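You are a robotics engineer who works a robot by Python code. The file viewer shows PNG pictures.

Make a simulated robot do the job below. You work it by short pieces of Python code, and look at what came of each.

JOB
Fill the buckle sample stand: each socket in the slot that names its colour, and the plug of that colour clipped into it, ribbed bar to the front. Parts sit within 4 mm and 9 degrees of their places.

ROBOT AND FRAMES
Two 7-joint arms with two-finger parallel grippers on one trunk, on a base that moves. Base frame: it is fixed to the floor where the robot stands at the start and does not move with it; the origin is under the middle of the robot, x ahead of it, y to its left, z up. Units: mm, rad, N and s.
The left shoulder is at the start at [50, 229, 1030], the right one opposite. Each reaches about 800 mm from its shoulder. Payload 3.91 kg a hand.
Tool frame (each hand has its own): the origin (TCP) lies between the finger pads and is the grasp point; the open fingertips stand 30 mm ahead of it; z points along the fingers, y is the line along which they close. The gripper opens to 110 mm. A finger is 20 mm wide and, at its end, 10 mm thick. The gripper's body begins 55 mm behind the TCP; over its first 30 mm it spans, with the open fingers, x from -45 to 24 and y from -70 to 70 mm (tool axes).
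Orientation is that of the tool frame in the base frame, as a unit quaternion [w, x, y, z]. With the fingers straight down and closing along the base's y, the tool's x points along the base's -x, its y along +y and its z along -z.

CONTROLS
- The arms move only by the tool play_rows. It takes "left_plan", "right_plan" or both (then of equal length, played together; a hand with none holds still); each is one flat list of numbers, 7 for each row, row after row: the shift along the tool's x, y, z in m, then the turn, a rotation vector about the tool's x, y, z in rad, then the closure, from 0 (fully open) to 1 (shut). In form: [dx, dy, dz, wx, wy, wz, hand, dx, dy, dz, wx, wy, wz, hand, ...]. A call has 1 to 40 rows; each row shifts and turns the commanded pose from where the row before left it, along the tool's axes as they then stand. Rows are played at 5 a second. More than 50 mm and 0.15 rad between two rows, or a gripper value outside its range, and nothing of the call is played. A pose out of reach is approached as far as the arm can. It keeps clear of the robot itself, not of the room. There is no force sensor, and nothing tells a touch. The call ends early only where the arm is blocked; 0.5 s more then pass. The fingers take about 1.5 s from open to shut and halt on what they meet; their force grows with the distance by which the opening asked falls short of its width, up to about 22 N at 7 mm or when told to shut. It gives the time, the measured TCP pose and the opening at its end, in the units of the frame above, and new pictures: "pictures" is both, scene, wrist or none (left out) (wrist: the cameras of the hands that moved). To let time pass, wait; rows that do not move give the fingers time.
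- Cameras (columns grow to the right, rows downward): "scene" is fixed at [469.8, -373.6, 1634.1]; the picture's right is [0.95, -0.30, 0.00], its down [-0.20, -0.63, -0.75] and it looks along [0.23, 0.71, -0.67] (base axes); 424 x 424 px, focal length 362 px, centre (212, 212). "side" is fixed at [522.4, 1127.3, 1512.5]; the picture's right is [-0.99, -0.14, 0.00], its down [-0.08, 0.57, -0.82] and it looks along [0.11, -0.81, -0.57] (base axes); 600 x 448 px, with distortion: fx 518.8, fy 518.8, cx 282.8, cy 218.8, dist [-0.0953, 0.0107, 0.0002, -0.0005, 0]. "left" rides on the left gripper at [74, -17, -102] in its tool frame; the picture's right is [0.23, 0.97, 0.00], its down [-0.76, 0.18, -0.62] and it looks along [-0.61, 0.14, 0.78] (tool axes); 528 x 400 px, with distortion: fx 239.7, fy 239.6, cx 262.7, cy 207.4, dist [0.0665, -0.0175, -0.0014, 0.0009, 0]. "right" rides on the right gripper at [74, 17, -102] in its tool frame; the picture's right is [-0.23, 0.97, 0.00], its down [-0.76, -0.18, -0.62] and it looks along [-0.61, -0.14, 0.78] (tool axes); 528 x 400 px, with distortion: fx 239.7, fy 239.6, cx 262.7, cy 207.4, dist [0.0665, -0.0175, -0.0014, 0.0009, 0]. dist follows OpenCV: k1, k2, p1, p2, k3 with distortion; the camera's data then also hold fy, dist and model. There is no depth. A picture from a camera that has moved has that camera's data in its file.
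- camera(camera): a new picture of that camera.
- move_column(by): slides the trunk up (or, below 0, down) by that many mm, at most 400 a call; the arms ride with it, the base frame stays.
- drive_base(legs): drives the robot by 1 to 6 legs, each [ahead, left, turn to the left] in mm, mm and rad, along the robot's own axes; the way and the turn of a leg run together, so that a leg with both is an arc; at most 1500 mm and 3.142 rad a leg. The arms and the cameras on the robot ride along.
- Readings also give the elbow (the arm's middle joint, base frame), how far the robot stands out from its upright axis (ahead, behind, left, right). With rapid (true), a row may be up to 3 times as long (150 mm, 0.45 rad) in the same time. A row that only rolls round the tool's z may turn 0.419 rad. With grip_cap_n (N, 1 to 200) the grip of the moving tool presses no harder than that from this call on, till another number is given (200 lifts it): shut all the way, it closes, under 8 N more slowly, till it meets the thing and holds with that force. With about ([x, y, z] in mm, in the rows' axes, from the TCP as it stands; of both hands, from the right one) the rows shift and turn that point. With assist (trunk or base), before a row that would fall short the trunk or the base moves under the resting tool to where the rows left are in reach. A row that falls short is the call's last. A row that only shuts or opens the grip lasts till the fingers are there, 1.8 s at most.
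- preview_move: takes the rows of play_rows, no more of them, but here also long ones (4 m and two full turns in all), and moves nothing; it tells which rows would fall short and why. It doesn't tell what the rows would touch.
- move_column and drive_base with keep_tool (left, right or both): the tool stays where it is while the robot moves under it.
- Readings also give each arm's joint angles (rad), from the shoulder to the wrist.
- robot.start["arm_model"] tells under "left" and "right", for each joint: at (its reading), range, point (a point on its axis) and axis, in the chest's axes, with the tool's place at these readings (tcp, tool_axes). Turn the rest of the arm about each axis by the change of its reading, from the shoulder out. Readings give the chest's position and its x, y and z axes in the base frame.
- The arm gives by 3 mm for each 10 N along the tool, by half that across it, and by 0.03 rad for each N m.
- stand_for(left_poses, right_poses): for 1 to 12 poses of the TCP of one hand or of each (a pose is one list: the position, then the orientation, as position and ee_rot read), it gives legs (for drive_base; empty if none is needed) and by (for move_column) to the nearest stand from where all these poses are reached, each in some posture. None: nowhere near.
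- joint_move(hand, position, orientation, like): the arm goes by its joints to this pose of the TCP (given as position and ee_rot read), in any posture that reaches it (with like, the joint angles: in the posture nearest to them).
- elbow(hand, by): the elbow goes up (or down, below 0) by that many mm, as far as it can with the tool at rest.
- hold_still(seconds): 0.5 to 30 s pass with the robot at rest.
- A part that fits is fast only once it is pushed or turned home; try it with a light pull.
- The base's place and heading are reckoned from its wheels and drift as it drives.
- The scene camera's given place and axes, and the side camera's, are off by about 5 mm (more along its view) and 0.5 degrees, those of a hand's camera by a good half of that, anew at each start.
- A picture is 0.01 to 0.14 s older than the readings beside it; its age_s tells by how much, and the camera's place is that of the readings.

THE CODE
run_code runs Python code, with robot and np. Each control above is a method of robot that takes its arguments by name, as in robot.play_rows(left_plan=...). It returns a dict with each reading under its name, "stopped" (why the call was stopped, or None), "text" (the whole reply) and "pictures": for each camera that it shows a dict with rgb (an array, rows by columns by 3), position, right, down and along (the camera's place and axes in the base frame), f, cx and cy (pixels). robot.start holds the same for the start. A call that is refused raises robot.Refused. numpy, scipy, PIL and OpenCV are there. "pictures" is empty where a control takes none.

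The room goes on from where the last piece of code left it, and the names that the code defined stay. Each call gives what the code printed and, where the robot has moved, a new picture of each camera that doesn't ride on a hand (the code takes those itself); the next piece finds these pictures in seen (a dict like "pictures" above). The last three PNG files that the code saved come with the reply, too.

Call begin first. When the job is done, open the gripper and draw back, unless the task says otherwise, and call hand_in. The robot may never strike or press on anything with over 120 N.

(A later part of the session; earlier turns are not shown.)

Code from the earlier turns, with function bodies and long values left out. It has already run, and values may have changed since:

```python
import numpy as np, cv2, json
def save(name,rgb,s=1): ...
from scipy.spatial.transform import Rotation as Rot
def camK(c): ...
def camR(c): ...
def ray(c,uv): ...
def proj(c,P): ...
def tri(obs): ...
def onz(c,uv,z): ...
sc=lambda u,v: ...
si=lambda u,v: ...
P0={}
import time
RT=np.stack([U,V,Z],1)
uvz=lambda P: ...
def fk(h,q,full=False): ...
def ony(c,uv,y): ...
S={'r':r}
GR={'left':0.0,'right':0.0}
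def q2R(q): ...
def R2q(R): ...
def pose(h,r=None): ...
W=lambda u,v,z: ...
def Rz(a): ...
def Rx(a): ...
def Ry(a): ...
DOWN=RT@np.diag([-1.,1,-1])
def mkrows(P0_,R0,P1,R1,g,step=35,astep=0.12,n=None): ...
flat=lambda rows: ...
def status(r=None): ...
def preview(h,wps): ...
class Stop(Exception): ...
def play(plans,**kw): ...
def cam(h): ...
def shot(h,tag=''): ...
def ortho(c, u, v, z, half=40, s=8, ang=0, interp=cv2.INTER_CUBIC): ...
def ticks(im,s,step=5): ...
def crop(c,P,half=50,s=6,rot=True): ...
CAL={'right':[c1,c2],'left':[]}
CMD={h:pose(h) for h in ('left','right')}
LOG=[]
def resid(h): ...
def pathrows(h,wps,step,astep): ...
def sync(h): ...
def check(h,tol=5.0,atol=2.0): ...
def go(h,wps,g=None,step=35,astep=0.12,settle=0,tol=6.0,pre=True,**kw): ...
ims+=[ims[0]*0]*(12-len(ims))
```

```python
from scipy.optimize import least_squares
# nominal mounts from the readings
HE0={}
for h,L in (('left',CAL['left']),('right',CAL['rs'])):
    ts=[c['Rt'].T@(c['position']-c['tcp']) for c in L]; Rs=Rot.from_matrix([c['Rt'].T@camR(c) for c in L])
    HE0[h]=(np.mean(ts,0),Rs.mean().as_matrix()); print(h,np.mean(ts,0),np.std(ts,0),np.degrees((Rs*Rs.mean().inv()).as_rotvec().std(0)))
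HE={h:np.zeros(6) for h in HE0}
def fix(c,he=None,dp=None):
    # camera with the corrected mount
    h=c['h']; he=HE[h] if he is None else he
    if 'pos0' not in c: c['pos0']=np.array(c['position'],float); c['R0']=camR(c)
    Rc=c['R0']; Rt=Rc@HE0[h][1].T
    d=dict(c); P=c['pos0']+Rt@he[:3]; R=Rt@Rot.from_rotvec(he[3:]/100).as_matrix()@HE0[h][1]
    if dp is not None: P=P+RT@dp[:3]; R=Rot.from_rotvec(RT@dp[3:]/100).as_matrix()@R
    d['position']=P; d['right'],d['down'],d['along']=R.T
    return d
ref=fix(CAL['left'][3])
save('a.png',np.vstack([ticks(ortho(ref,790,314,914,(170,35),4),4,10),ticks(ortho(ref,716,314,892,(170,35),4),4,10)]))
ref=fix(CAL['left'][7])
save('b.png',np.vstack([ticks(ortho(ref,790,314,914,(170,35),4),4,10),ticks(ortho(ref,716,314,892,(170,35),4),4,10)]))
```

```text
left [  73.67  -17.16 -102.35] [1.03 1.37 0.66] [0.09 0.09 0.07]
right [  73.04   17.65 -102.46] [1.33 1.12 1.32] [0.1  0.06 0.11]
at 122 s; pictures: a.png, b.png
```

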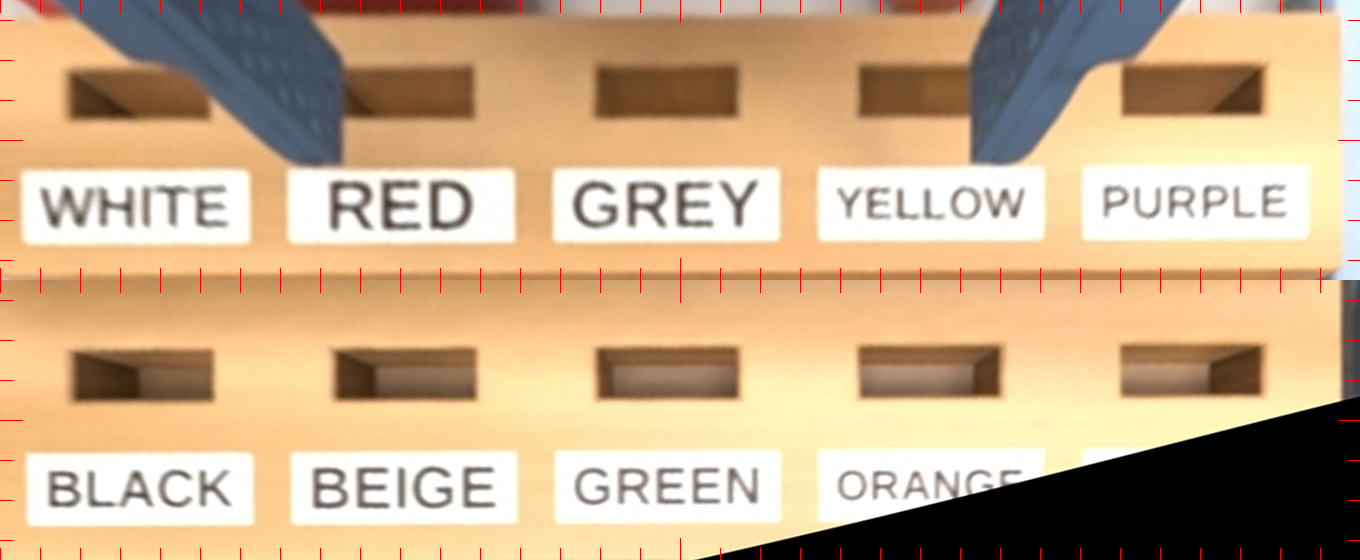

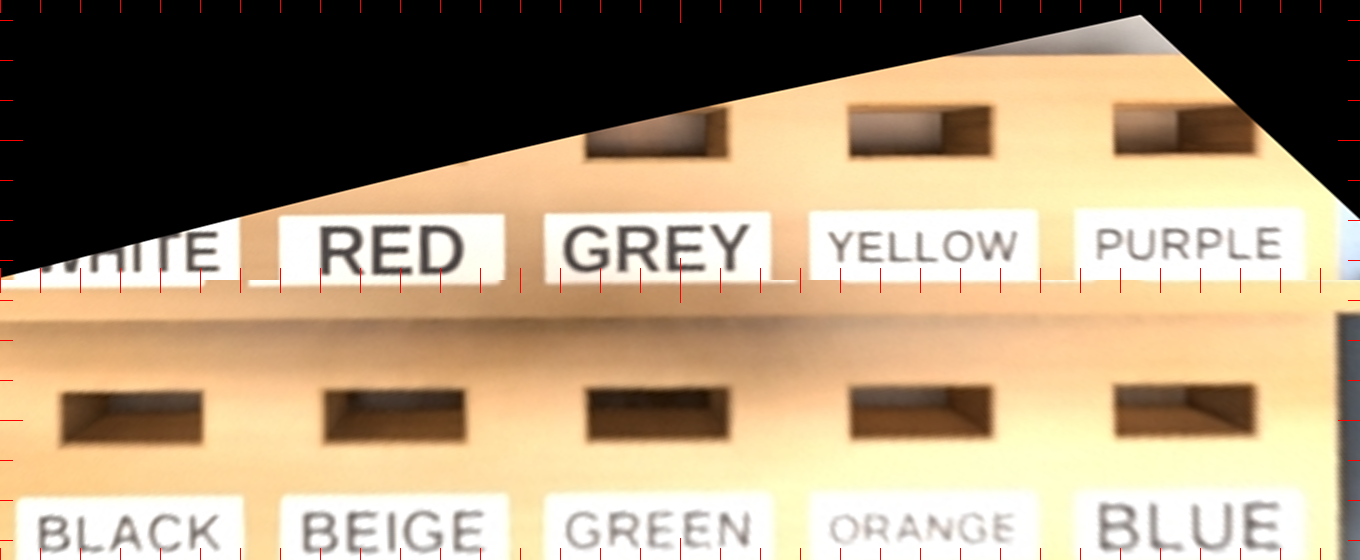

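```python
ROWS={'back':['WHITE','RED','GREY','YELLOW','PURPLE'],'front':['BLACK','BEIGE','GREEN','ORANGE','BLUE']}
LAB={}
for i in range(5):
    LAB[ROWS['back'][i]]=np.array([773.5,449.5-66*i,914.]); LAB[ROWS['front'][i]]=np.array([699.5,448.5-66*i,892.])
def gray(im): return im[...,0].astype(np.float32)*0.6+im[...,1].astype(np.float32)*0.4
def subpix(m):
    _,mx,_,(x,y)=cv2.minMaxLoc(m)
    if not(0<x<m.shape[1]-1 and 0<y<m.shape[0]-1): return 0,x,y
    dx=(m[y,x-1]-m[y,x+1])/(2*(m[y,x-1]-2*m[y,x]+m[y,x+1])-1e-9); dy=(m[y-1,x]-m[y+1,x])/(2*(m[y-1,x]-2*m[y,x]+m[y+1,x])-1e-9)
    return mx,x+dx,y+dy
def inview(c,P,m=3):
    q=(np.array(P)-c['position'])@camR(c)
    if q[2]<20 or abs(q[0]/q[2])>1.15 or abs(q[1]/q[2])>0.9: return False
    uv=proj(c,P); return m<uv[0]<527-m and m<uv[1]<260
def match(c,p,T,hw,hh,sr,s=4):
    if not all(inview(c,W(p[0]+a*hh,p[1]+b*hw,p[2]),-10 if sr>6 else 1) for a in(-1,1) for b in(-1,1)): return None
    I=gray(ortho(c,p[0],p[1],p[2],(hw+sr,hh+sr),s)); I=cv2.GaussianBlur(I,(0,0),1.0)
    m=cv2.matchTemplate(I,T,cv2.TM_CCOEFF_NORMED); mx,x,y=subpix(m)
    q=np.array([p[0]-(y/s-sr),p[1]-(x/s-sr),p[2]])
    return mx,proj(c,W(*q))
FT={}
r0=fix(CAL['left'][3]); r1=fix(CAL['left'][5])
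for k,p in LAB.items():
    T=cv2.GaussianBlur(gray(ortho(r0,*p,(25,7),4)),(0,0),1.0)
    FT[k]=dict(p=p.copy(),T=T,hw=25,hh=7)
# BLUE from another view
mx,uv=match(r1,LAB['ORANGE'],FT['ORANGE']['T'],25,7,10); off=uvz(onz(r1,uv,892))-LAB['ORANGE']
FT['BLUE']['T']=cv2.GaussianBlur(gray(ortho(r1,*(LAB['BLUE']+off),(25,7),4)),(0,0),1.0)
BV=CAL['left']+CAL['left_old']+CAL['rs']
def collect(sr,thr,dps=None):
    obs=[]
    for i,c in enumerate(BV):
        cc=fix(c,dp=None if dps is None else dps[i])
        for k,f in FT.items():
            m=match(cc,f['p'],f['T'],f['hw'],f['hh'],sr)
            if m and m[0]>thr: obs.append((i,k,m[1],m[0]))
    return obs
def ba(obs,sp=0.8,sa=0.13,spx=0.25,free_right=True):
    keys=list(FT); n=len(BV)
    back=[FT[k]['p'][2]>903 for k in keys]
    x0=np.r_[HE['left'],HE['right'],np.mean([FT[k]['p'][2] for k,b in zip(keys,back) if b]),np.mean([FT[k]['p'][2] for k,b in zip(keys,back) if not b]),np.array([FT[k]['p'][:2] for k in keys]).ravel(),np.zeros(6*n)]
    byv={}
    for i,k,uv,_ in obs: byv.setdefault(i,[]).append((keys.index(k),uv))
    byv={i:(np.array([a for a,_ in L]),np.array([b for _,b in L])) for i,L in byv.items()}
    def unpack(x):
        P=np.c_[x[14:14+2*len(keys)].reshape(-1,2),np.where(back,x[12],x[13])]; return {'left':x[:6],'right':x[6:12]},P,x[14+2*len(keys):].reshape(-1,6)
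    def f(x):
        he,P,dp=unpack(x); Pw=P@RT.T; res=[]
        for i,(idx,uv) in byv.items():
            c=fix(BV[i],he[BV[i]['h']],dp[i]); res.append(((proj(c,Pw[idx])-uv)/spx).ravel())
        res.append((dp/np.r_[[sp]*3,[sa]*3]).ravel()); res.append(x[:12]/np.r_[4,4,4,.7,.7,.7,4,4,4,.7,.7,.7])
        return np.concatenate(res)
    from scipy.sparse import lil_matrix
    m=len(f(x0)); J=lil_matrix((m,len(x0)),dtype=int); o=0; b=14+2*len(keys)
    for i,(idx,uv) in byv.items():
        for j in idx:
            J[o:o+2,:14]=1; J[o:o+2,14+2*j:16+2*j]=1; J[o:o+2,b+6*i:b+6*i+6]=1; o+=2
    for j in range(6*n): J[o+j,b+j]=1
    for j in range(12): J[o+6*n+j,j]=1
    from scipy.optimize._numdiff import approx_derivative,group_columns
    g=group_columns(J.tocsc())
    jac=lambda x:approx_derivative(f,x,method='2-point',abs_step=1e-4,sparsity=(J.tocsc(),g)).toarray()
    s=least_squares(f,x0,jac=jac,loss='soft_l1',f_scale=2,max_nfev=25)
    he,P,dp=unpack(s.x); r=s.fun[:o]*spx
    sd=np.sqrt(np.diag(np.linalg.pinv(s.jac.T@s.jac)))[:14]
    print('rms px',r.std(),'n',len(obs),'he',he,'z',s.x[12:14],'sd',sd,'dp sd',dp.std(0))
    for h in he: HE[h]=he[h].copy()
    for k,p in zip(keys,P): FT[k]['p']=p
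    return dp
t0=time.time()
obs=collect(14,0.7); dps=ba(obs,spx=0.5)
obs=collect(5,0.85,dps); dps=ba(obs)
print(time.time()-t0)
for k in FT: print(k,FT[k]['p'],sum(o[1]==k for o in obs))
for c,d in zip(BV,dps): print(c['h'],c['tag'],d)
```

```text
rms px 0.08763956988442984 n 154 he {'left': array([ 3.57,  2.14, -0.04, -0.03,  0.14,  0.2 ]), 'right': array([ 0.14, -0.48,  1.97, -0.47,  0.24,  0.27])} z [920.37 898.48] sd [0.44 0.37 1.65 0.13 0.2  0.22 0.69 0.48 1.69 0.18 0.32 0.22 1.59 1.59] dp sd [0.5  0.48 0.41 0.03 0.02 0.02]
rms px 0.05393486232722759 n 147 he {'left': array([ 3.56,  2.2 , -0.35,  0.01,  0.16,  0.2 ]), 'right': array([ 0.07, -0.54,  1.68, -0.49,  0.27,  0.26])} z [920.68 898.76] sd [0.33 0.29 1.61 0.08 0.12 0.21 0.52 0.39 1.64 0.13 0.22 0.21 1.55 1.55] dp sd [0.53 0.5  0.5  0.04 0.03 0.04]
3.679196834564209
WHITE [766.54 445.44 920.68] 9
BLACK [695.14 445.16 898.76] 14
RED [766.5  381.87 920.68] 15
BEIGE [695.06 381.2  898.76] 22
GREY [766.48 318.12 920.68] 18
GREEN [694.98 317.27 898.76] 26
YELLOW [766.49 254.44 920.68] 12
ORANGE [658.8  185.87 898.76] 0
PURPLE [766.47 190.43 920.68] 13
BLUE [699.92 198.14 898.76] 18
left 90 [-0.79  0.76 -0.17  0.04  0.05 -0.02]
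left 90 [ 1.35 -0.2   0.02  0.01 -0.05  0.  ]
left 45 [-0.96  0.28 -0.57  0.01  0.05 -0.  ]
left 0 [-0.27 -0.66  0.14 -0.09  0.01  0.1 ]
left -25 [ 0.26  0.88  0.73  0.05 -0.03 -0.07]
left 0 [ 0.28  0.32  0.27  0.06 -0.   -0.03]
left 130 [-0.1   0.64  0.34  0.02  0.02  0.  ]
left 180 [-0.56 -0.51 -0.72  0.04  0.03 -0.06]
left 225 [-0.76  0.48 -0.46  0.07  0.01 -0.03]
left 270 [-0.51  0.42  0.16  0.    0.03  0.03]
left 270 [-0.12 -0.29 -0.18  0.02 -0.01 -0.01]
left 270 [ 0.18 -0.15  0.49 -0.02 -0.01  0.  ]
left 0 [-0.01  0.47 -0.26 -0.01 -0.01 -0.04]
left -30 [ 0.02 -0.63 -0.43 -0.    0.    0.02]
left 0 [ 0.02 -0.3  -0.13 -0.03  0.01 -0.05]
left 45 [ 0.03 -0.11  1.14  0.04 -0.01 -0.02]
left 90 [ 0.23  0.18 -0.14  0.   -0.    0.02]
left 135 [ 0.46 -1.07 -0.26 -0.05 -0.02  0.05]
left 180 [ 0.38 -0.33  0.22 -0.02 -0.01  0.02]
left 225 [0.08 0.84 0.62 0.03 0.01 0.01]
left 270 [ 0.12 -0.28 -0.47  0.    0.    0.03]
left 270 [ 1.05  0.08 -0.07  0.   -0.05  0.05]
right -90 [-0.28 -0.14 -0.51 -0.    0.01  0.01]
right -135 [ 0.43 -0.54  0.05 -0.04 -0.03 -0.04]
right -180 [-0.17 -0.07  0.7  -0.03  0.01 -0.01]
right -225 [ 0.91 -0.56 -0.94 -0.05 -0.04 -0.05]
right -265 [-0.16  0.88  0.53  0.05  0.01  0.02]
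right -150 [ 0.14 -0.36 -0.25 -0.05 -0.02 -0.01]
right -45 [-0.82 -0.19 -0.43 -0.    0.04 -0.01]
right 0 [-0.77  0.06  0.85  0.    0.03 -0.01]
right 30 [ 0.56  0.52  0.59 -0.   -0.04  0.12]
right 0 [-0.06 -0.32 -0.67 -0.06  0.   -0.  ]
at 122 s; pictures: none, as the robot has not moved
```

```python
go('right',[(W(720,60,1040),DOWN),(W(760,-210,960),DOWN)])
def grip(h,gap,**kw):
    GR[h]=float(np.clip(1-gap/110,0,1)); return play({h:[[0]*6+[GR[h]]]},**kw)
FV={'left':[],'right':[]}
for gap in (110,60,25):
    GR['left']=GR['right']=1-gap/110
    play({h:[[0]*6+[GR[h]]] for h in GR}); S['r']=robot.hold_still(seconds=0.5)
    print(gap,S['r']['left_finger_gap'],S['r']['right_finger_gap'])
    for h in FV: FV[h].append(shot(h))
def toolcam(c,he=None):
    h=c['h']; he=HE[h] if he is None else he
    d=dict(c); d['position']=HE0[h][0]+he[:3]; R=Rot.from_rotvec(he[3:]/100).as_matrix()@HE0[h][1]
    d['right'],d['down'],d['along']=R.T; return d
HE0['left']=(np.array([73.8,-17.1,-102.4]),HE0['left'][1]); HE0['right']=(np.array([73.8,17.1,-102.4]),HE0['right'][1])
def cropd(c,P,lines,half=25,s=8,col=(255,255,0)):
    uv0=proj(c,P); M=np.array([[s,0,s*(half-uv0[0])],[0,s,s*(half-uv0[1])]],float)
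    im=cv2.warpAffine(c['rgb'],M,(int(2*half*s),int(2*half*s)),flags=cv2.INTER_CUBIC)
    for L in lines:
        p=(proj(c,np.array(L,float))-uv0+half)*s
        cv2.polylines(im,[np.round(p*16).astype(np.int32)],False,col,1,cv2.LINE_AA,4)
    return im
for h in FV:
    rows=[]
    for sg in (-1,1):
        row=[]
        for c in FV[h]:
            t=toolcam(c); y=sg*c['gap']/2
            row.append(cropd(t,np.array([0,y,27.]),[[(10,y,10),(10,y,30),(-10,y,30),(-10,y,10)],[(10,y,30),(10,y+sg*10,30)]],28,8))
        rows.append(np.hstack(row))
    save(h+'.png',np.vstack(rows))
```

```text
110 110.3 109.9
60 59.6 59.6
25 24.7 24.5
at 129 s; pictures: scene, side, left.png, right.png
```

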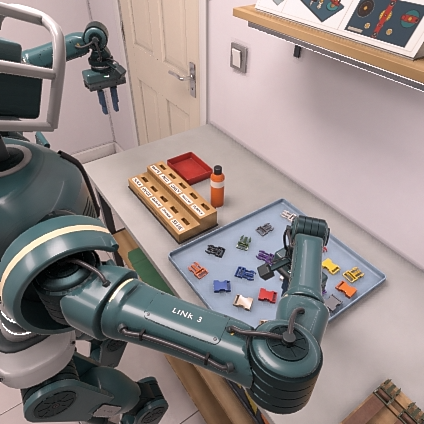

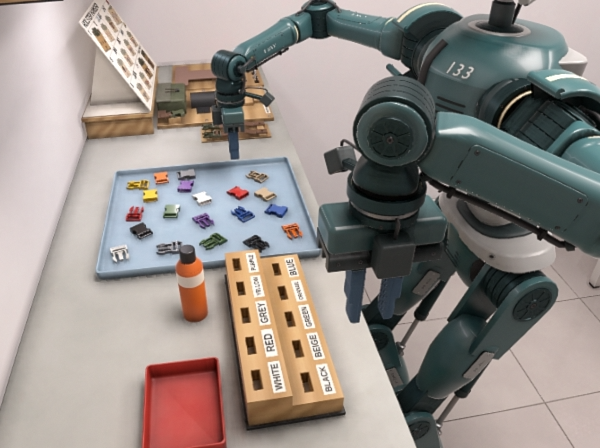

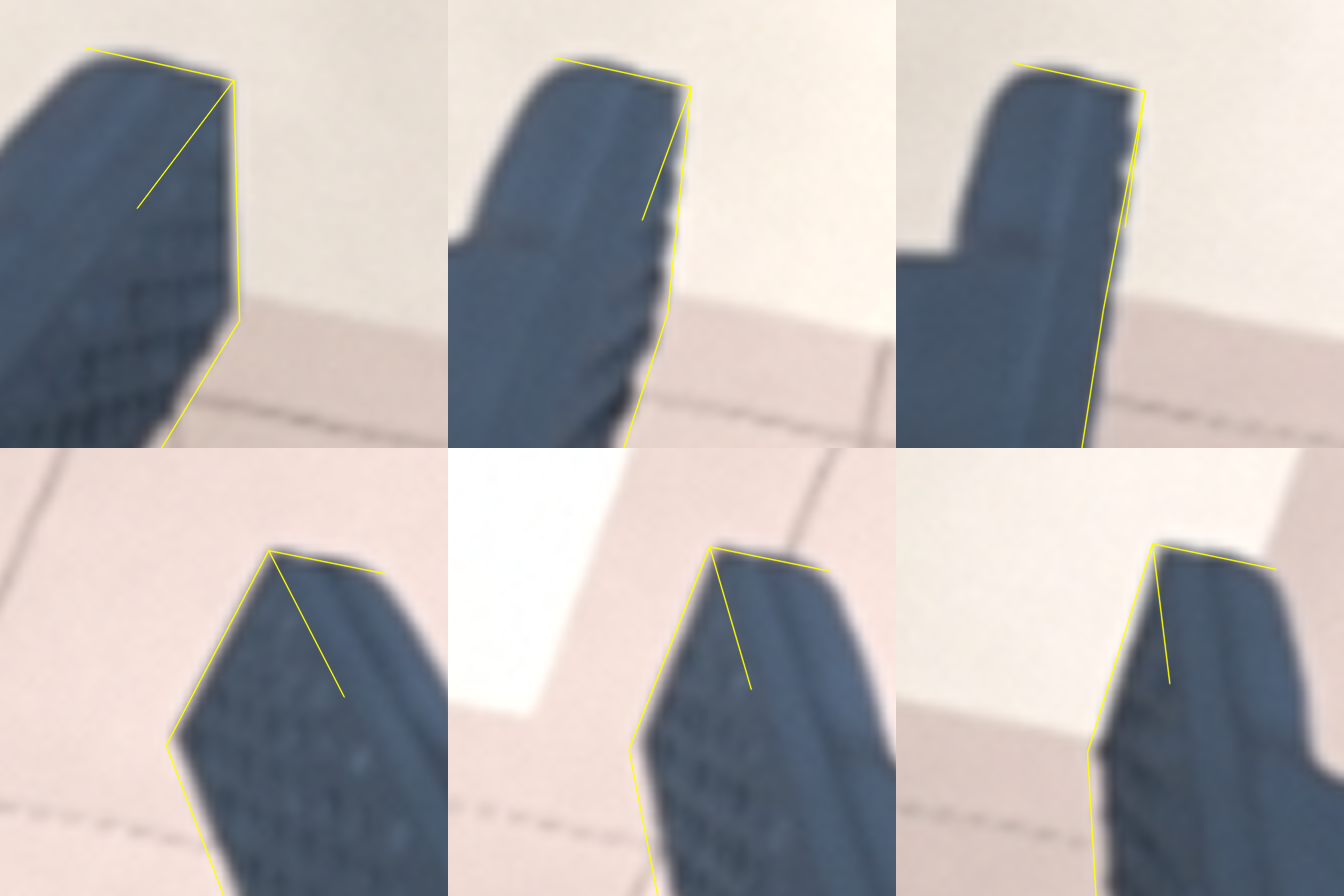

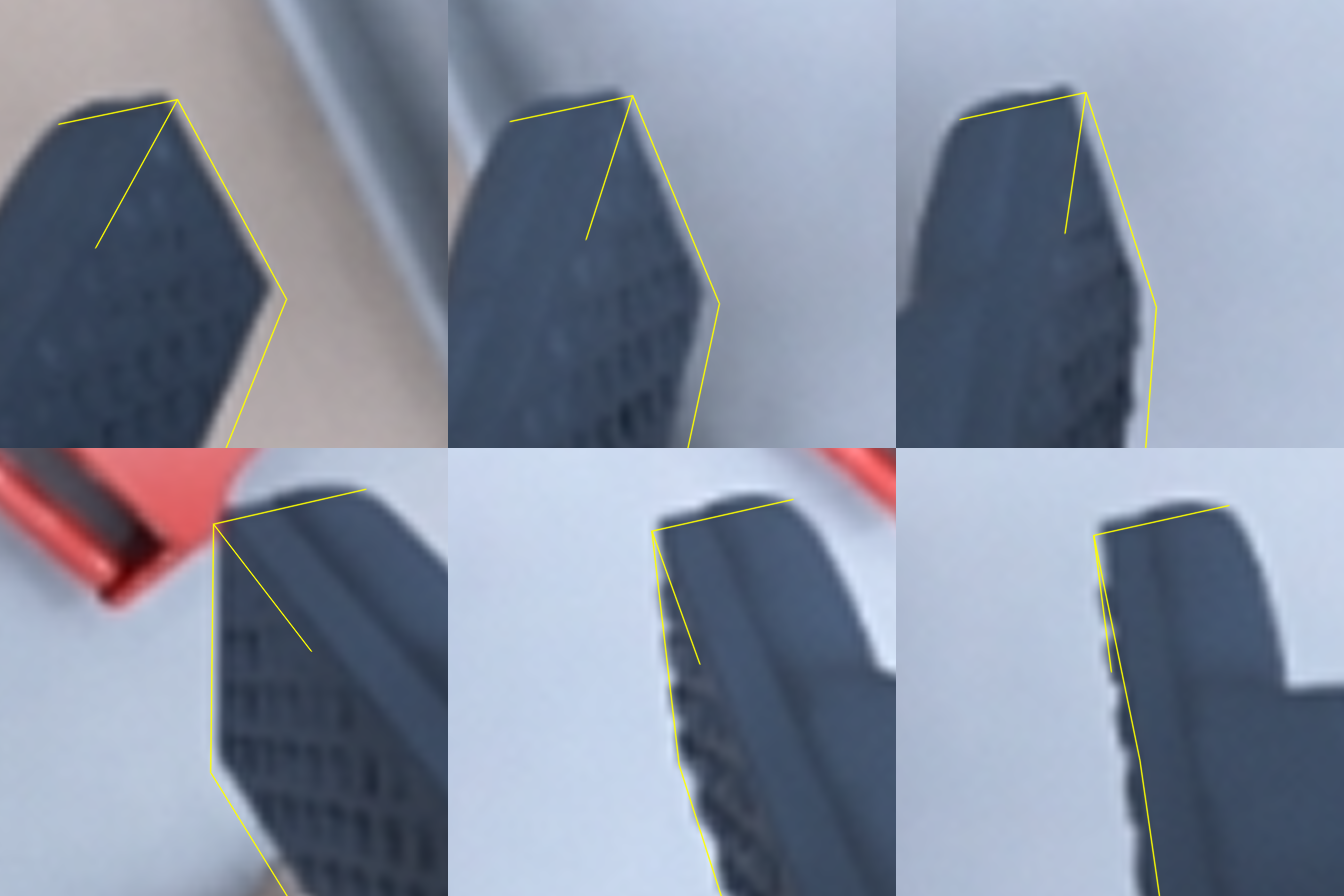

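```python
def bestview(p,hw,hh,views,dps):
    best=None
    for c,d in zip(views,dps):
        cc=fix(c,dp=d)
        if not all(inview(cc,W(p[0]+a*hh,p[1]+b*hw,p[2]),4) for a in(-1,1) for b in(-1,1)): continue
        im=ortho(cc,*p,(hw,hh),2).astype(int)
        if ((im[...,2]-im[...,0])>15).mean()>0.002: continue
        a=proj(cc,W(*p)); J=np.stack([proj(cc,W(p[0]+1,p[1],p[2]))-a,proj(cc,W(p[0],p[1]+1,p[2]))-a])
        sc_=np.linalg.svd(J)[1][-1]
        if best is None or sc_>best[0]: best=(sc_,cc)
    return best
FT['ORANGE']['p']=np.array([695.0,253.4,898.76]); FT['BLUE']['p']=np.array([695.0,189.5,898.76])
nl=len(CAL['left'])+len(CAL['left_old'])
FT0=FT; FT={}
for k,f in FT0.items():
    sc_,cc=bestview(f['p'],26,8,BV[:nl],dps[:nl])
    for j,dv in enumerate((12,-12)):
        p=f['p']+[0,dv,0]
        FT[k+str(j)]=dict(p=p,T=cv2.GaussianBlur(gray(ortho(cc,*p,(13,7),4)),(0,0),1.0),hw=13,hh=7)
obs=collect(4,0.85,dps); dps=ba(obs,spx=0.12)
print([(k,sum(o[1]==k for o in obs)) for k in FT])
ZB=FT['RED0']['p'][2]; ZF=FT['BLUE0']['p'][2]
SL={}
for i in range(5):
    SL[ROWS['back'][i]]=np.array([794.3,445.5-63.8*i,ZB]); SL[ROWS['front'][i]]=np.array([722.7,445.3-63.8*i,ZF])
# median top view of each slot from all views
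ims=[]
for k,p in SL.items():
    st=[]
    for c,d in zip(BV,dps):
        cc=fix(c,dp=d)
        if not all(inview(cc,W(p[0]+a*12,p[1]+b*24,p[2]),4) for a in(-1,1) for b in(-1,1)): continue
        im=ortho(cc,*p,(24,12),6).astype(float)
        if ((im[...,2]-im[...,0])>5).mean()>0.002: continue
        g=im[...,1]; st.append(g/np.percentile(g,80))
    g=np.median(st,0); ims.append(ticks(np.dstack([np.clip(g*220,0,255)]*3).astype(np.uint8),6))
    def edges(pr):
        d=np.gradient(cv2.GaussianBlur(pr.reshape(1,-1),(0,0),1.5).ravel()); out=[]
        for sg in(-1,1):
            i=np.argmax(sg*d); w=np.clip(sg*d[i-6:i+7],0,None)**2; out.append(((np.arange(i-6,i+7)*w).sum()/w.sum()+.5-len(pr)/2)/6)
        return out
    ev=edges(g[72-20:72+20].mean(0)); eu=edges(g[:,144-70:144+70].mean(1))
    SL[k]=p-[np.mean(eu),np.mean(ev),0]; print(k,len(st),SL[k],'size',round(ev[1]-ev[0],2),round(eu[1]-eu[0],2))
save('a.png',np.vstack([np.hstack(ims[0::2]),np.hstack(ims[1::2])]))
cc=fix(CAL['left'][3],dp=dps[3]); p=SL['GREEN']
def box(p,a,b,dz): return [W(p[0]+x*b,p[1]+y*a,p[2]+dz) for x,y in((1,1),(1,-1),(-1,-1),(-1,1),(1,1))]
ims=[]
for i,k in [(3,'GREEN'),(3,'ORANGE'),(7,'YELLOW'),(7,'PURPLE')]:
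    cc=fix(BV[i],dp=dps[i]); p=SL[k]; ims.append(cropd(cc,W(*p),[box(p,17.3,6.6,0),box(p,17.3,6.6,-15),box(p,17.3,6.6,-20)],42,8))
save('b.png',np.vstack([np.hstack(ims[:2]),np.hstack(ims[2:])])[::1])
```

```text
rms px 0.034977739000167866 n 376 he {'left': array([ 3.58,  2.17, -0.51, -0.04,  0.18,  0.28]), 'right': array([-0.11, -0.51,  1.5 , -0.51,  0.35,  0.34])} z [920.72 898.73] sd [0.26 0.24 1.58 0.04 0.04 0.19 0.33 0.3  1.59 0.07 0.08 0.19 1.51 1.51] dp sd [0.56 0.53 0.61 0.08 0.05 0.09]
[('WHITE0', 9), ('WHITE1', 12), ('BLACK0', 14), ('BLACK1', 16), ('RED0', 16), ('RED1', 21), ('BEIGE0', 22), ('BEIGE1', 24), ('GREY0', 22), ('GREY1', 20), ('GREEN0', 27), ('GREEN1', 26), ('YELLOW0', 18), ('YELLOW1', 19), ('ORANGE0', 24), ('ORANGE1', 21), ('PURPLE0', 16), ('PURPLE1', 13), ('BLUE0', 20), ('BLUE1', 16)]
WHITE 5 [794.11 445.1  920.72] size 33.99 12.42
BLACK 13 [722.15 444.89 898.73] size 34.13 12.62
RED 15 [794.09 381.58 920.72] size 34.22 12.65
BEIGE 22 [722.37 381.42 898.73] size 34.35 12.68
GREY 17 [794.35 318.15 920.72] size 35.07 12.63
GREEN 25 [722.53 317.58 898.73] size 34.34 12.55
YELLOW 15 [794.53 254.43 920.72] size 34.74 12.64
ORANGE 24 [722.75 253.81 898.73] size 34.66 12.63
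PURPLE 7 [794.51 190.08 920.72] size 35.29 12.48
BLUE 19 [722.9  190.02 898.73] size 34.78 12.61
at 129 s; pictures: a.png, b.png
```

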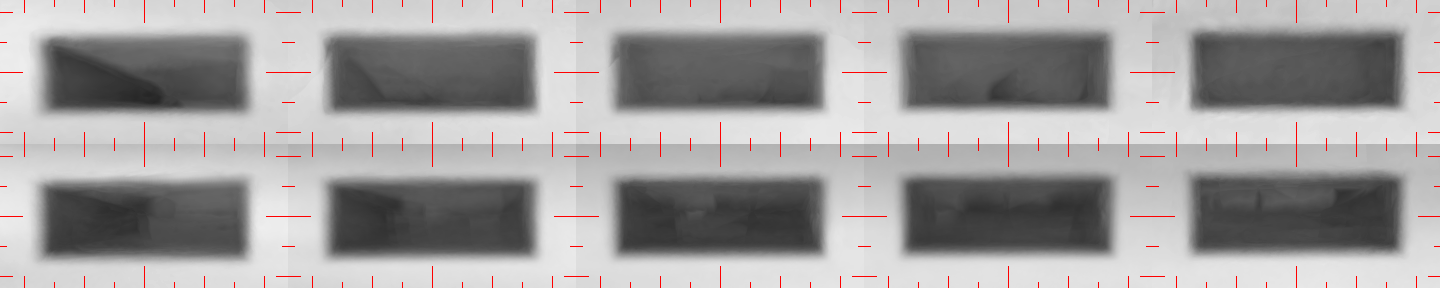

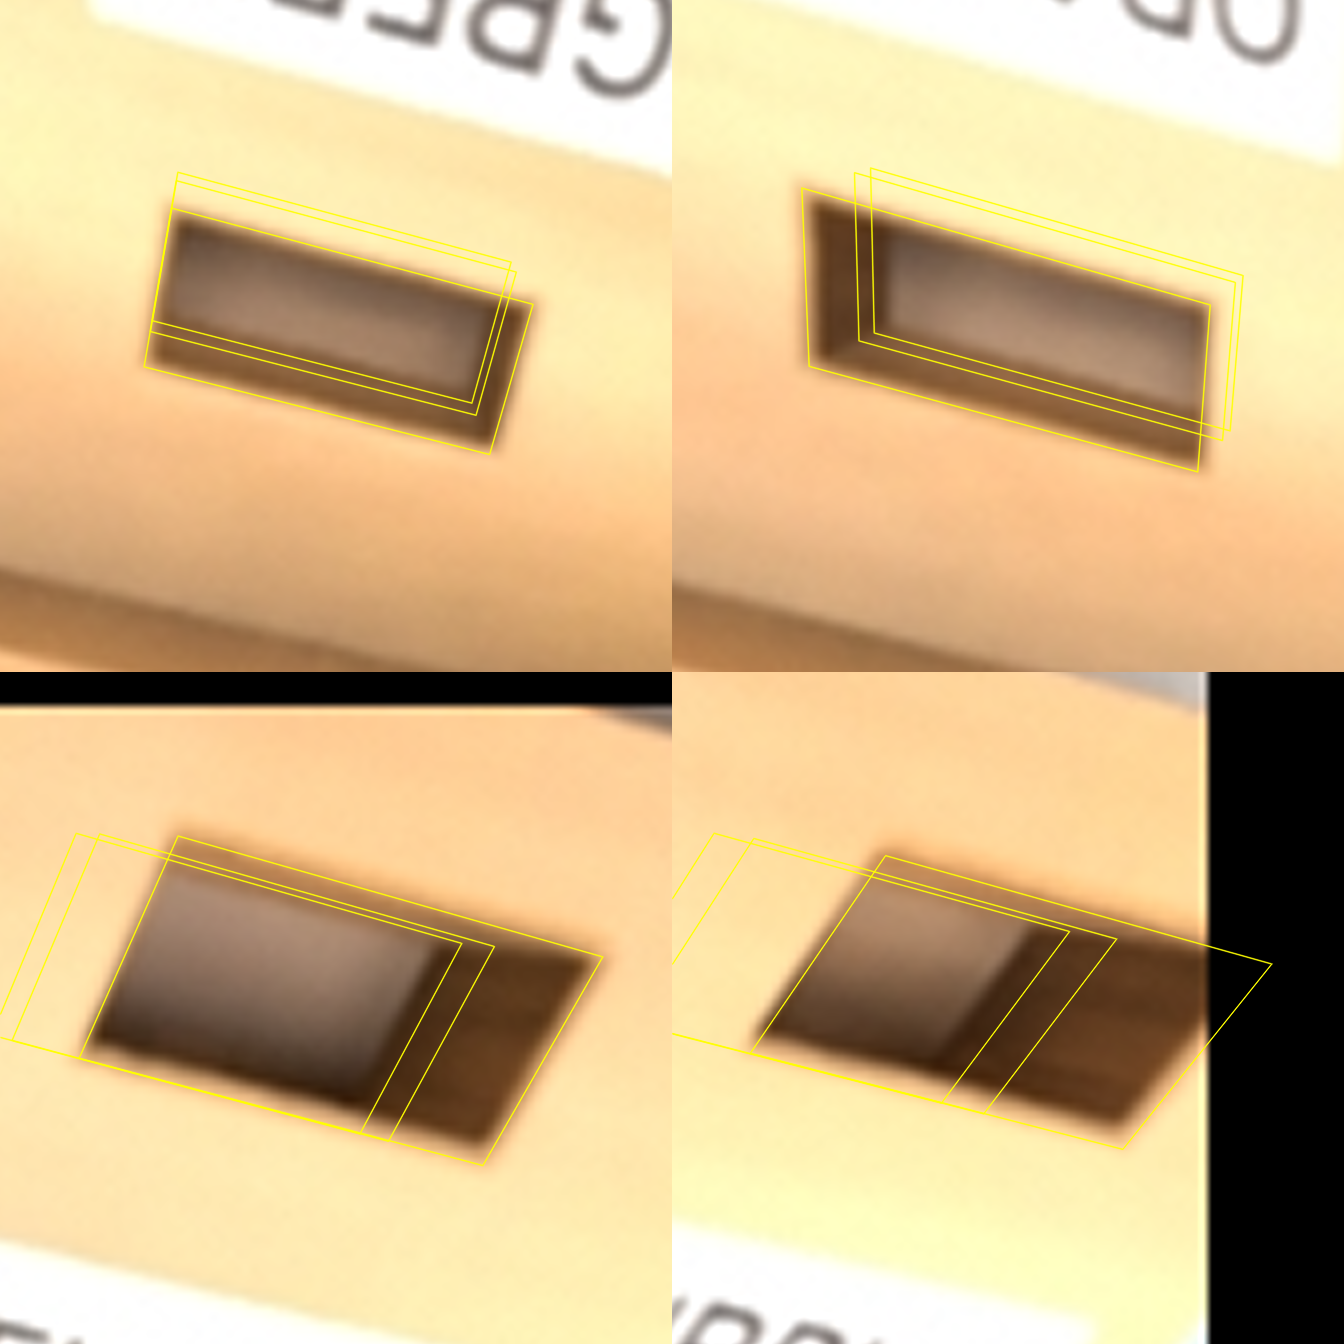

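```python
for row,u0 in (('back',794.32),('front',722.54)):
    for i,k in enumerate(ROWS[row]):
        v=317.7-63.72*(i-2); SL[k]=np.array([u0-0.0025*(v-317.7),v,SL[k][2]])
# height of the beige plug's and socket's top by matching between views
def sweep(views,u,v,zs,half=30):
    out=[]
    for z in zs:
        ims=[]
        for c in views:
            im=ortho(fix(c),u,v,z,half,2).astype(np.float32); g=np.clip((im[...,0]-im[...,2])/40,-0.5,0.5); ims.append(g)
        out.append(np.std(ims,0).mean())
    return np.array(out)
zs=np.arange(858,878,1.0); Vs=CAL['right']
print(zs); print(sweep(Vs[1:],699,-119,zs)*100)
ims=[ticks(ortho(fix(c),699,-119,870,(25,30),7,ang=-57),7) for c in Vs[1:9]]
save('a.png',np.vstack([np.hstack(ims[:4]),np.hstack(ims[4:])]))
ims=[ticks(ortho(fix(c),707,-209,870,(25,35),7,ang=-43),7) for c in [Vs[i] for i in (0,1,2,3,5,6,8,9)]]
save('b.png',np.vstack([np.hstack(ims[:4]),np.hstack(ims[4:])]))
```

```text
[858. 859. 860. 861. 862. 863. 864. 865. 866. 867. 868. 869. 870. 871. 872. 873. 874. 875. 876. 877.]
[20.39 19.22 18.   16.76 15.5  14.22 12.96 11.77 10.75 10.    9.57  9.48  9.68 10.19 10.99 12.04 13.16 14.24 15.24 16.18]
at 129 s; pictures: a.png, b.png
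```

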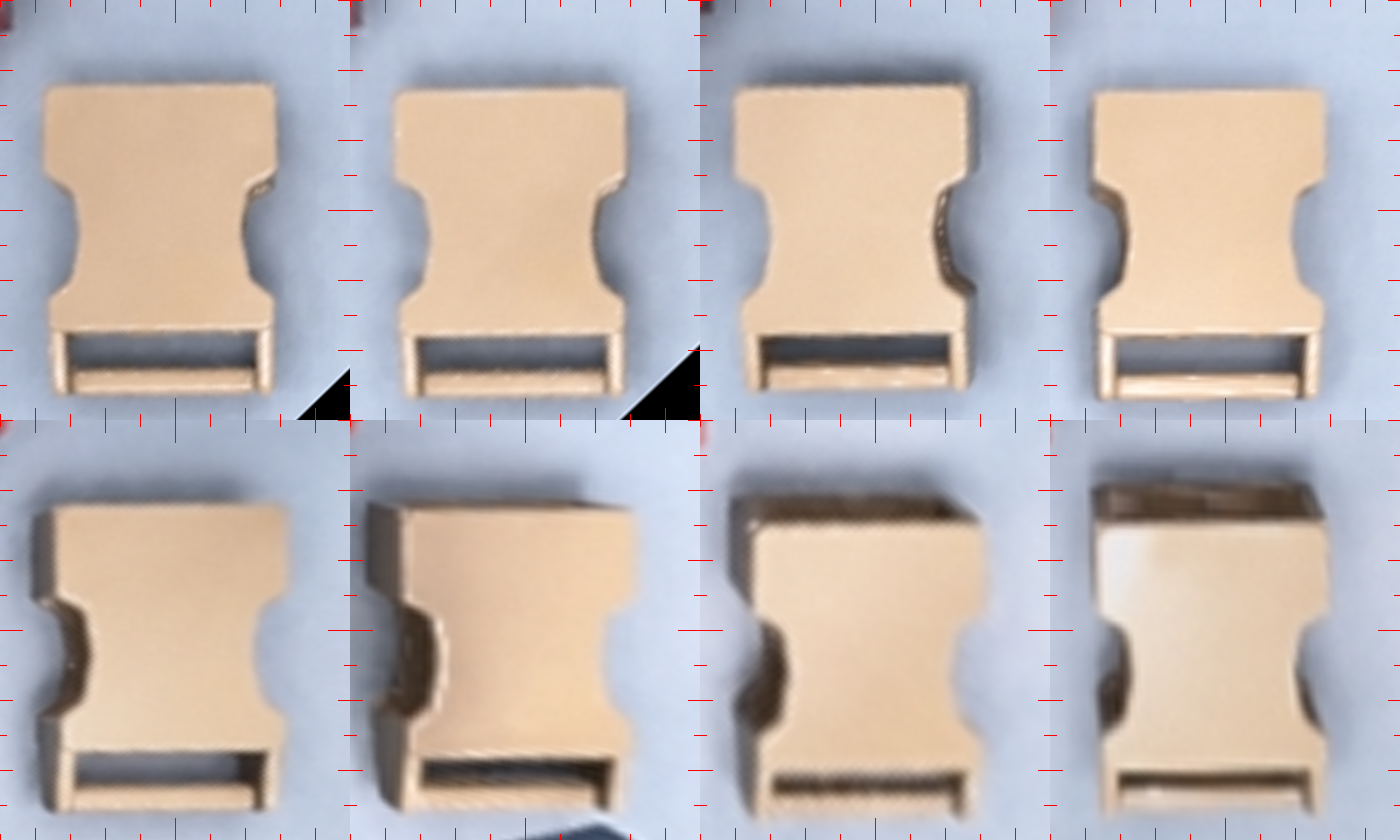

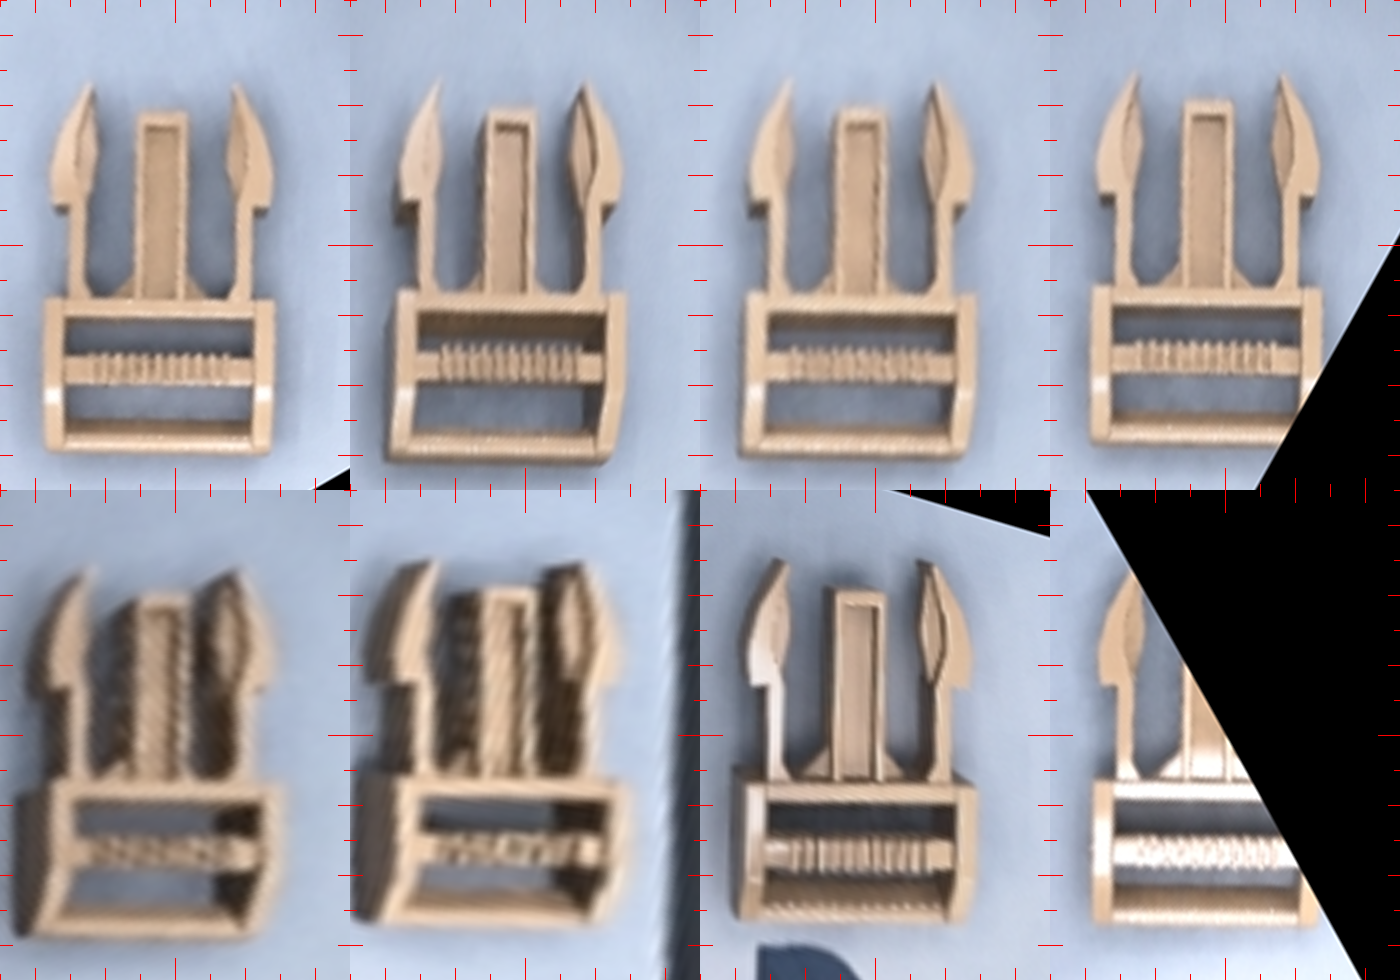

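```python
from scipy.optimize import minimize
from scipy.ndimage import map_coordinates
def mir(h): return [(s,w) for s,w in h]+[(s,-w) for s,w in h[::-1]]
# (s along insertion direction, w across); socket: s=0 at the mouth; plug: s=0 at the shoulder
OUT={'s':[mir([(0,16.2),(12.3,16.2),(14.6,12.9),(18,11.9),(21,11.7),(24,11.9),(27.4,12.7),(29.8,15.8),(34.3,15.6),(43.5,15.1)])+[(0,16.2)],
          [(34.6,13.2),(40.2,13.2),(40.2,-13.2),(34.6,-13.2),(34.6,13.2)]],
     'p':[[(0,13.2),(0,16.2),(-14,16.2),(-21.8,15.7),(-21.8,-15.7),(-14,-16.2),(0,-16.2),(0,-13.2)],
          [(0,13.2),(13.3,13.2),(13.3,15.7),(18,15.6),(24,13.6),(30.6,10.3),(24,9.8),(19,9.3),(13.3,10.9),(2,10.9)],
          [(0,-13.2),(13.3,-13.2),(13.3,-15.7),(18,-15.6),(24,-13.6),(30.6,-10.3),(24,-9.8),(19,-9.3),(13.3,-10.9),(2,-10.9)],
          [(3,3.6),(26.6,3.6),(26.6,-3.6),(3,-3.6)],[(-7.5,13.3),(-2.5,13.3),(-2.5,-13.3),(-7.5,-13.3)]]}
CEN={'s':21.7,'p':4.0}; ZT=872.3
def samples(kind,ds=1.0):
    P=[];N=[]
    for L in OUT[kind]:
        L=np.array(L,float)
        for a,b in zip(L[:-1],L[1:]):
            l=np.linalg.norm(b-a); n=max(1,int(l/ds)); t=(b-a)/l
            for i in range(n): P.append(a+(b-a)*(i+.5)/n); N.append([-t[1],t[0]])
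    return np.array(P),np.array(N)
SMP={k:samples(k) for k in OUT}
def rot2(a): a=np.radians(a); return np.array([[np.cos(a),-np.sin(a)],[np.sin(a),np.cos(a)]])
def fitpart(c,kind,u,v,ang=None,sr=10,z=ZT):
    # returns the reference point (u,v), the direction of insertion (deg from +u) and a score
    s=3; half=46; im=ortho(c,u,v,z,half,s).astype(np.float32)
    def grads(sig):
        b=cv2.GaussianBlur(im,(0,0),sig); return -cv2.Sobel(b,cv2.CV_32F,0,1,scale=s/8),-cv2.Sobel(b,cv2.CV_32F,1,0,scale=s/8)
    P,N=SMP[kind]; P=P-[CEN[kind],0]
    gu,gv=grads(2.5); best=(-1,)
    E=[np.sqrt(np.linalg.norm(gu*np.cos(a)+gv*np.sin(a),axis=2)) for a in np.radians(np.arange(0,180,15))]; E=np.array(E)
    d=np.arange(-sr,sr+.1,1.0); DU,DV=[x.ravel() for x in np.meshgrid(d,d)]
    for a in (np.arange(0,360,4) if ang is None else ang+np.arange(-16,17,4)):
        p=P@rot2(a).T; n=N@rot2(a).T; k=np.round(np.degrees(np.arctan2(n[:,1],n[:,0]))/15).astype(int)%12
        y=np.round((half-p[None,:,0]-DU[:,None])*s-.5).astype(int); x=np.round((half-p[None,:,1]-DV[:,None])*s-.5).astype(int)
        sc_=(E[k[None],y,x]-0.5*E[(k[None]+6)%12,y,x]).mean(1); i=sc_.argmax()
        if sc_[i]>best[0]: best=(sc_[i],DU[i],DV[i],a)
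    gu,gv=grads(1.3)
    def f(x):
        p=P@rot2(x[2]).T+x[:2]; n=N@rot2(x[2]).T; co=[(half-p[:,0])*s-.5,(half-p[:,1])*s-.5]
        g=np.stack([map_coordinates(gu[...,j],co,order=1)*n[:,0]+map_coordinates(gv[...,j],co,order=1)*n[:,1] for j in range(3)],1)
        return -np.sqrt(np.linalg.norm(g,axis=1)).mean()
    x0=np.array(best[1:],float); r=minimize(f,x0,method='Nelder-Mead',options=dict(initial_simplex=np.vstack([x0,x0+np.diag([.7,.7,2])]),xatol=.02,fatol=1e-4))
    x=r.x; o=np.array([u,v])+x[:2]-rot2(x[2])@[CEN[kind],0]
    return np.array([o[0],o[1],x[2]%360]),-r.fun
def centre(k,p): return p[:2]+rot2(p[2])@[CEN[k[0]],0]
def showpart(c,k,p,s=5,z=ZT,draw=True,half=(24,32)):
    cu=centre(k,p); im=ortho(c,cu[0],cu[1],z,half,s,ang=p[2]+180).copy()
    if draw:
        for L in OUT[k[0]]:
            L=np.array(L,float); q=np.c_[(half[0]+L[:,1])*s-.5,(half[1]+L[:,0]-CEN[k[0]])*s-.5]
            cv2.polylines(im,[np.round(q*16).astype(np.int32)],False,(0,255,0),1,cv2.LINE_AA,4)
    cv2.putText(im,k,(3,14),0,0.5,(0,0,0),1,cv2.LINE_AA); return im
def fingermask(c):
    t=toolcam(c); m=np.zeros((400,528),np.uint8); g=c['gap']/2
    for sg in(-1,1):
        for z0,z1,th_ in((-10,32,13),(-60,0,27)):
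            pts=np.array([(x,sg*y,z) for x in(-12,12) for y in(g-2,g+th_) for z in(z0,z1)],float)
            cv2.fillConvexPoly(m,cv2.convexHull(np.round(proj(t,pts)).astype(np.int32)),1)
    pts=np.array([(x,y,-55) for x in (26,-30) for y in(-75,-40,0,40,75)],float); uv=proj(t,pts)
    cv2.fillConvexPoly(m,cv2.convexHull(np.round(np.r_[uv,[[0,399],[527,399]]]).astype(np.int32)),1)
    return m
def visible(c,u,v,z,rad=27):
    if 'mask' not in c: c['mask']=fingermask(c)
    for a in range(0,360,30):
        for rr in (rad,rad/2):
            P=W(u+rr*np.cos(np.radians(a)),v+rr*np.sin(np.radians(a)),z)
            if not inview(c,P,1): return False
            x,y=np.round(proj(c,P)).astype(int)
            if c['mask'][y,x]: return False
    return True
grip('right',110); SV=[]
for psi,tilt,u,v,z in [(0,0,740,-50,960),(0,0,720,20,960),(0,0,800,50,960),(-90,0,820,-20,960),(-180,0,810,10,960),(-180,-12,880,20,990),(-180,-15,900,-100,990),(-180,-15,890,-210,990),(-180,0,830,-220,960),(-180,0,840,-110,960)]:
    try: go('right',[(W(u,v,z),Rz(psi)@DOWN@Ry(-tilt))],settle=1,tol=8)
    except Stop as e: print(psi,u,v,e); continue
    SV.append(fix(shot('right',psi))); print(psi,u,v,resid('right'),S['r']['right_joint angles'])
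SV+= [fix(c) for c in CAL['right']]
PP={}; PV={}
for k,P in P0.items():
    if k[1]!='_': continue
    u,v,_=uvz(P)+[-6,4,0]; cand=[c for c in SV if visible(c,u,v,ZT,30)]
    if not cand: print(k,'not seen'); continue
    c=min(cand,key=lambda c:np.linalg.norm(c['position']-W(u,v,ZT))**2/(c['position'][2]-ZT)**1.2)
    PP[k],sc_=fitpart(c,k[0],u,v,sr=12); PV[k]=c; print(k,PP[k],round(sc_,2),centre(k,PP[k]))
for kind,n in (('s','a.png'),('p','b.png')):
    ims=[showpart(PV[k],k,PP[k],6) for k in PP if k[0]==kind]; ims+=[ims[0]*0]*(10-len(ims))
    save(n,np.vstack([np.hstack(ims[:5]),np.hstack(ims[5:])]))
```

```text
0 740 -50 (array([-1.77, -0.66,  4.8 ]), array([ 0.13,  0.09, -0.47])) [1.581, 0.742, -1.763, 1.868, -1.614, 1.391, -2.007]
0 720 20 (array([-1.23,  1.39,  2.7 ]), array([ 0.13,  0.09, -0.47])) [1.571, 0.559, -1.731, 1.874, -1.616, 1.417, -1.819]
0 800 50 (array([-0.85,  1.06,  1.3 ]), array([ 0.17,  0.32, -0.24])) [1.548, 0.365, -1.7, 1.468, -1.573, 1.433, -2.033]
-90 820 -20 (array([-1.27,  0.96,  3.7 ]), array([ 0.12,  0.23, -0.32])) [1.543, 0.52, -1.698, 1.47, -1.574, 1.429, -0.616]
-180 810 10 (array([-0.8 ,  0.76,  2.9 ]), array([ 0.13,  0.09, -0.35])) [1.552, 0.459, -1.702, 1.482, -1.571, 1.431, 1.031]
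-180 880 20 (array([ 0.3 , -0.95,  4.3 ]), array([ 0.22,  0.  , -0.58])) [1.595, 0.377, -1.688, 1.318, -1.693, 1.349, 0.972]
-180 900 -100 (array([-3.42,  0.44,  0.3 ]), array([ 0.22,  0.3 , -0.16])) [1.581, 0.646, -1.681, 1.375, -1.717, 1.278, 0.764]
-180 890 -210 (array([-1.86,  3.06,  2.8 ]), array([ 0.22,  0.3 , -0.16])) [1.573, 0.866, -1.669, 1.377, -1.679, 1.251, 0.539]
-180 830 -220 (array([-4.03,  1.19,  2.1 ]), array([ 0.24,  0.08, -0.35])) [1.536, 0.918, -1.677, 1.428, -1.569, 1.435, 0.513]
-180 840 -110 (array([-1.92,  0.09,  4.3 ]), array([ 0.13,  0.09, -0.47])) [1.525, 0.688, -1.656, 1.417, -1.585, 1.45, 0.737]
s_blue [665.02 -32.73 326.35] 6.42 [683.08 -44.75]
s_beige [ 710.05 -132.3   123.56] 8.28 [ 698.05 -114.22]
s_red [ 749.02 -118.04  306.95] 7.51 [ 762.07 -135.38]
s_white [ 838.46 -107.07  292.1 ] 9.3 [ 846.62 -127.17]
s_green [ 912.54 -102.65   81.14] 6.83 [915.88 -81.21]
s_black [969.78   0.41 302.86] 6.33 [981.55 -17.82]
s_yellow [ 965.52 -141.15  271.91] 8.21 [ 966.24 -162.84]
s_purple [ 887.47 -167.86  256.62] 7.03 [ 882.44 -188.97]
s_orange [ 944.33 -256.49   97.03] 8.37 [ 941.67 -234.96]
s_grey [ 859.08 -244.61    5.38] 6.09 [ 880.68 -242.58]
p_beige [ 702.49 -201.87  316.13] 7.84 [ 705.38 -204.64]
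p_orange not seen
p_black [748.33  64.37 122.51] 7.53 [746.18  67.74]
p_green [829.74  43.09  32.65] 8.83 [833.11  45.25]
p_grey [917.6   51.59   0.09] 7.5 [921.6  51.6]
p_white not seen
p_red [997.3  -89.52 260.67] 7.44 [996.65 -93.46]
p_yellow not seen
p_purple [848.91 -36.22 113.63] 7.14 [847.31 -32.55]
p_blue [757.45 -45.39 302.24] 6.55 [759.58 -48.77]
at 147 s; pictures: scene, side, a.png, b.png
```

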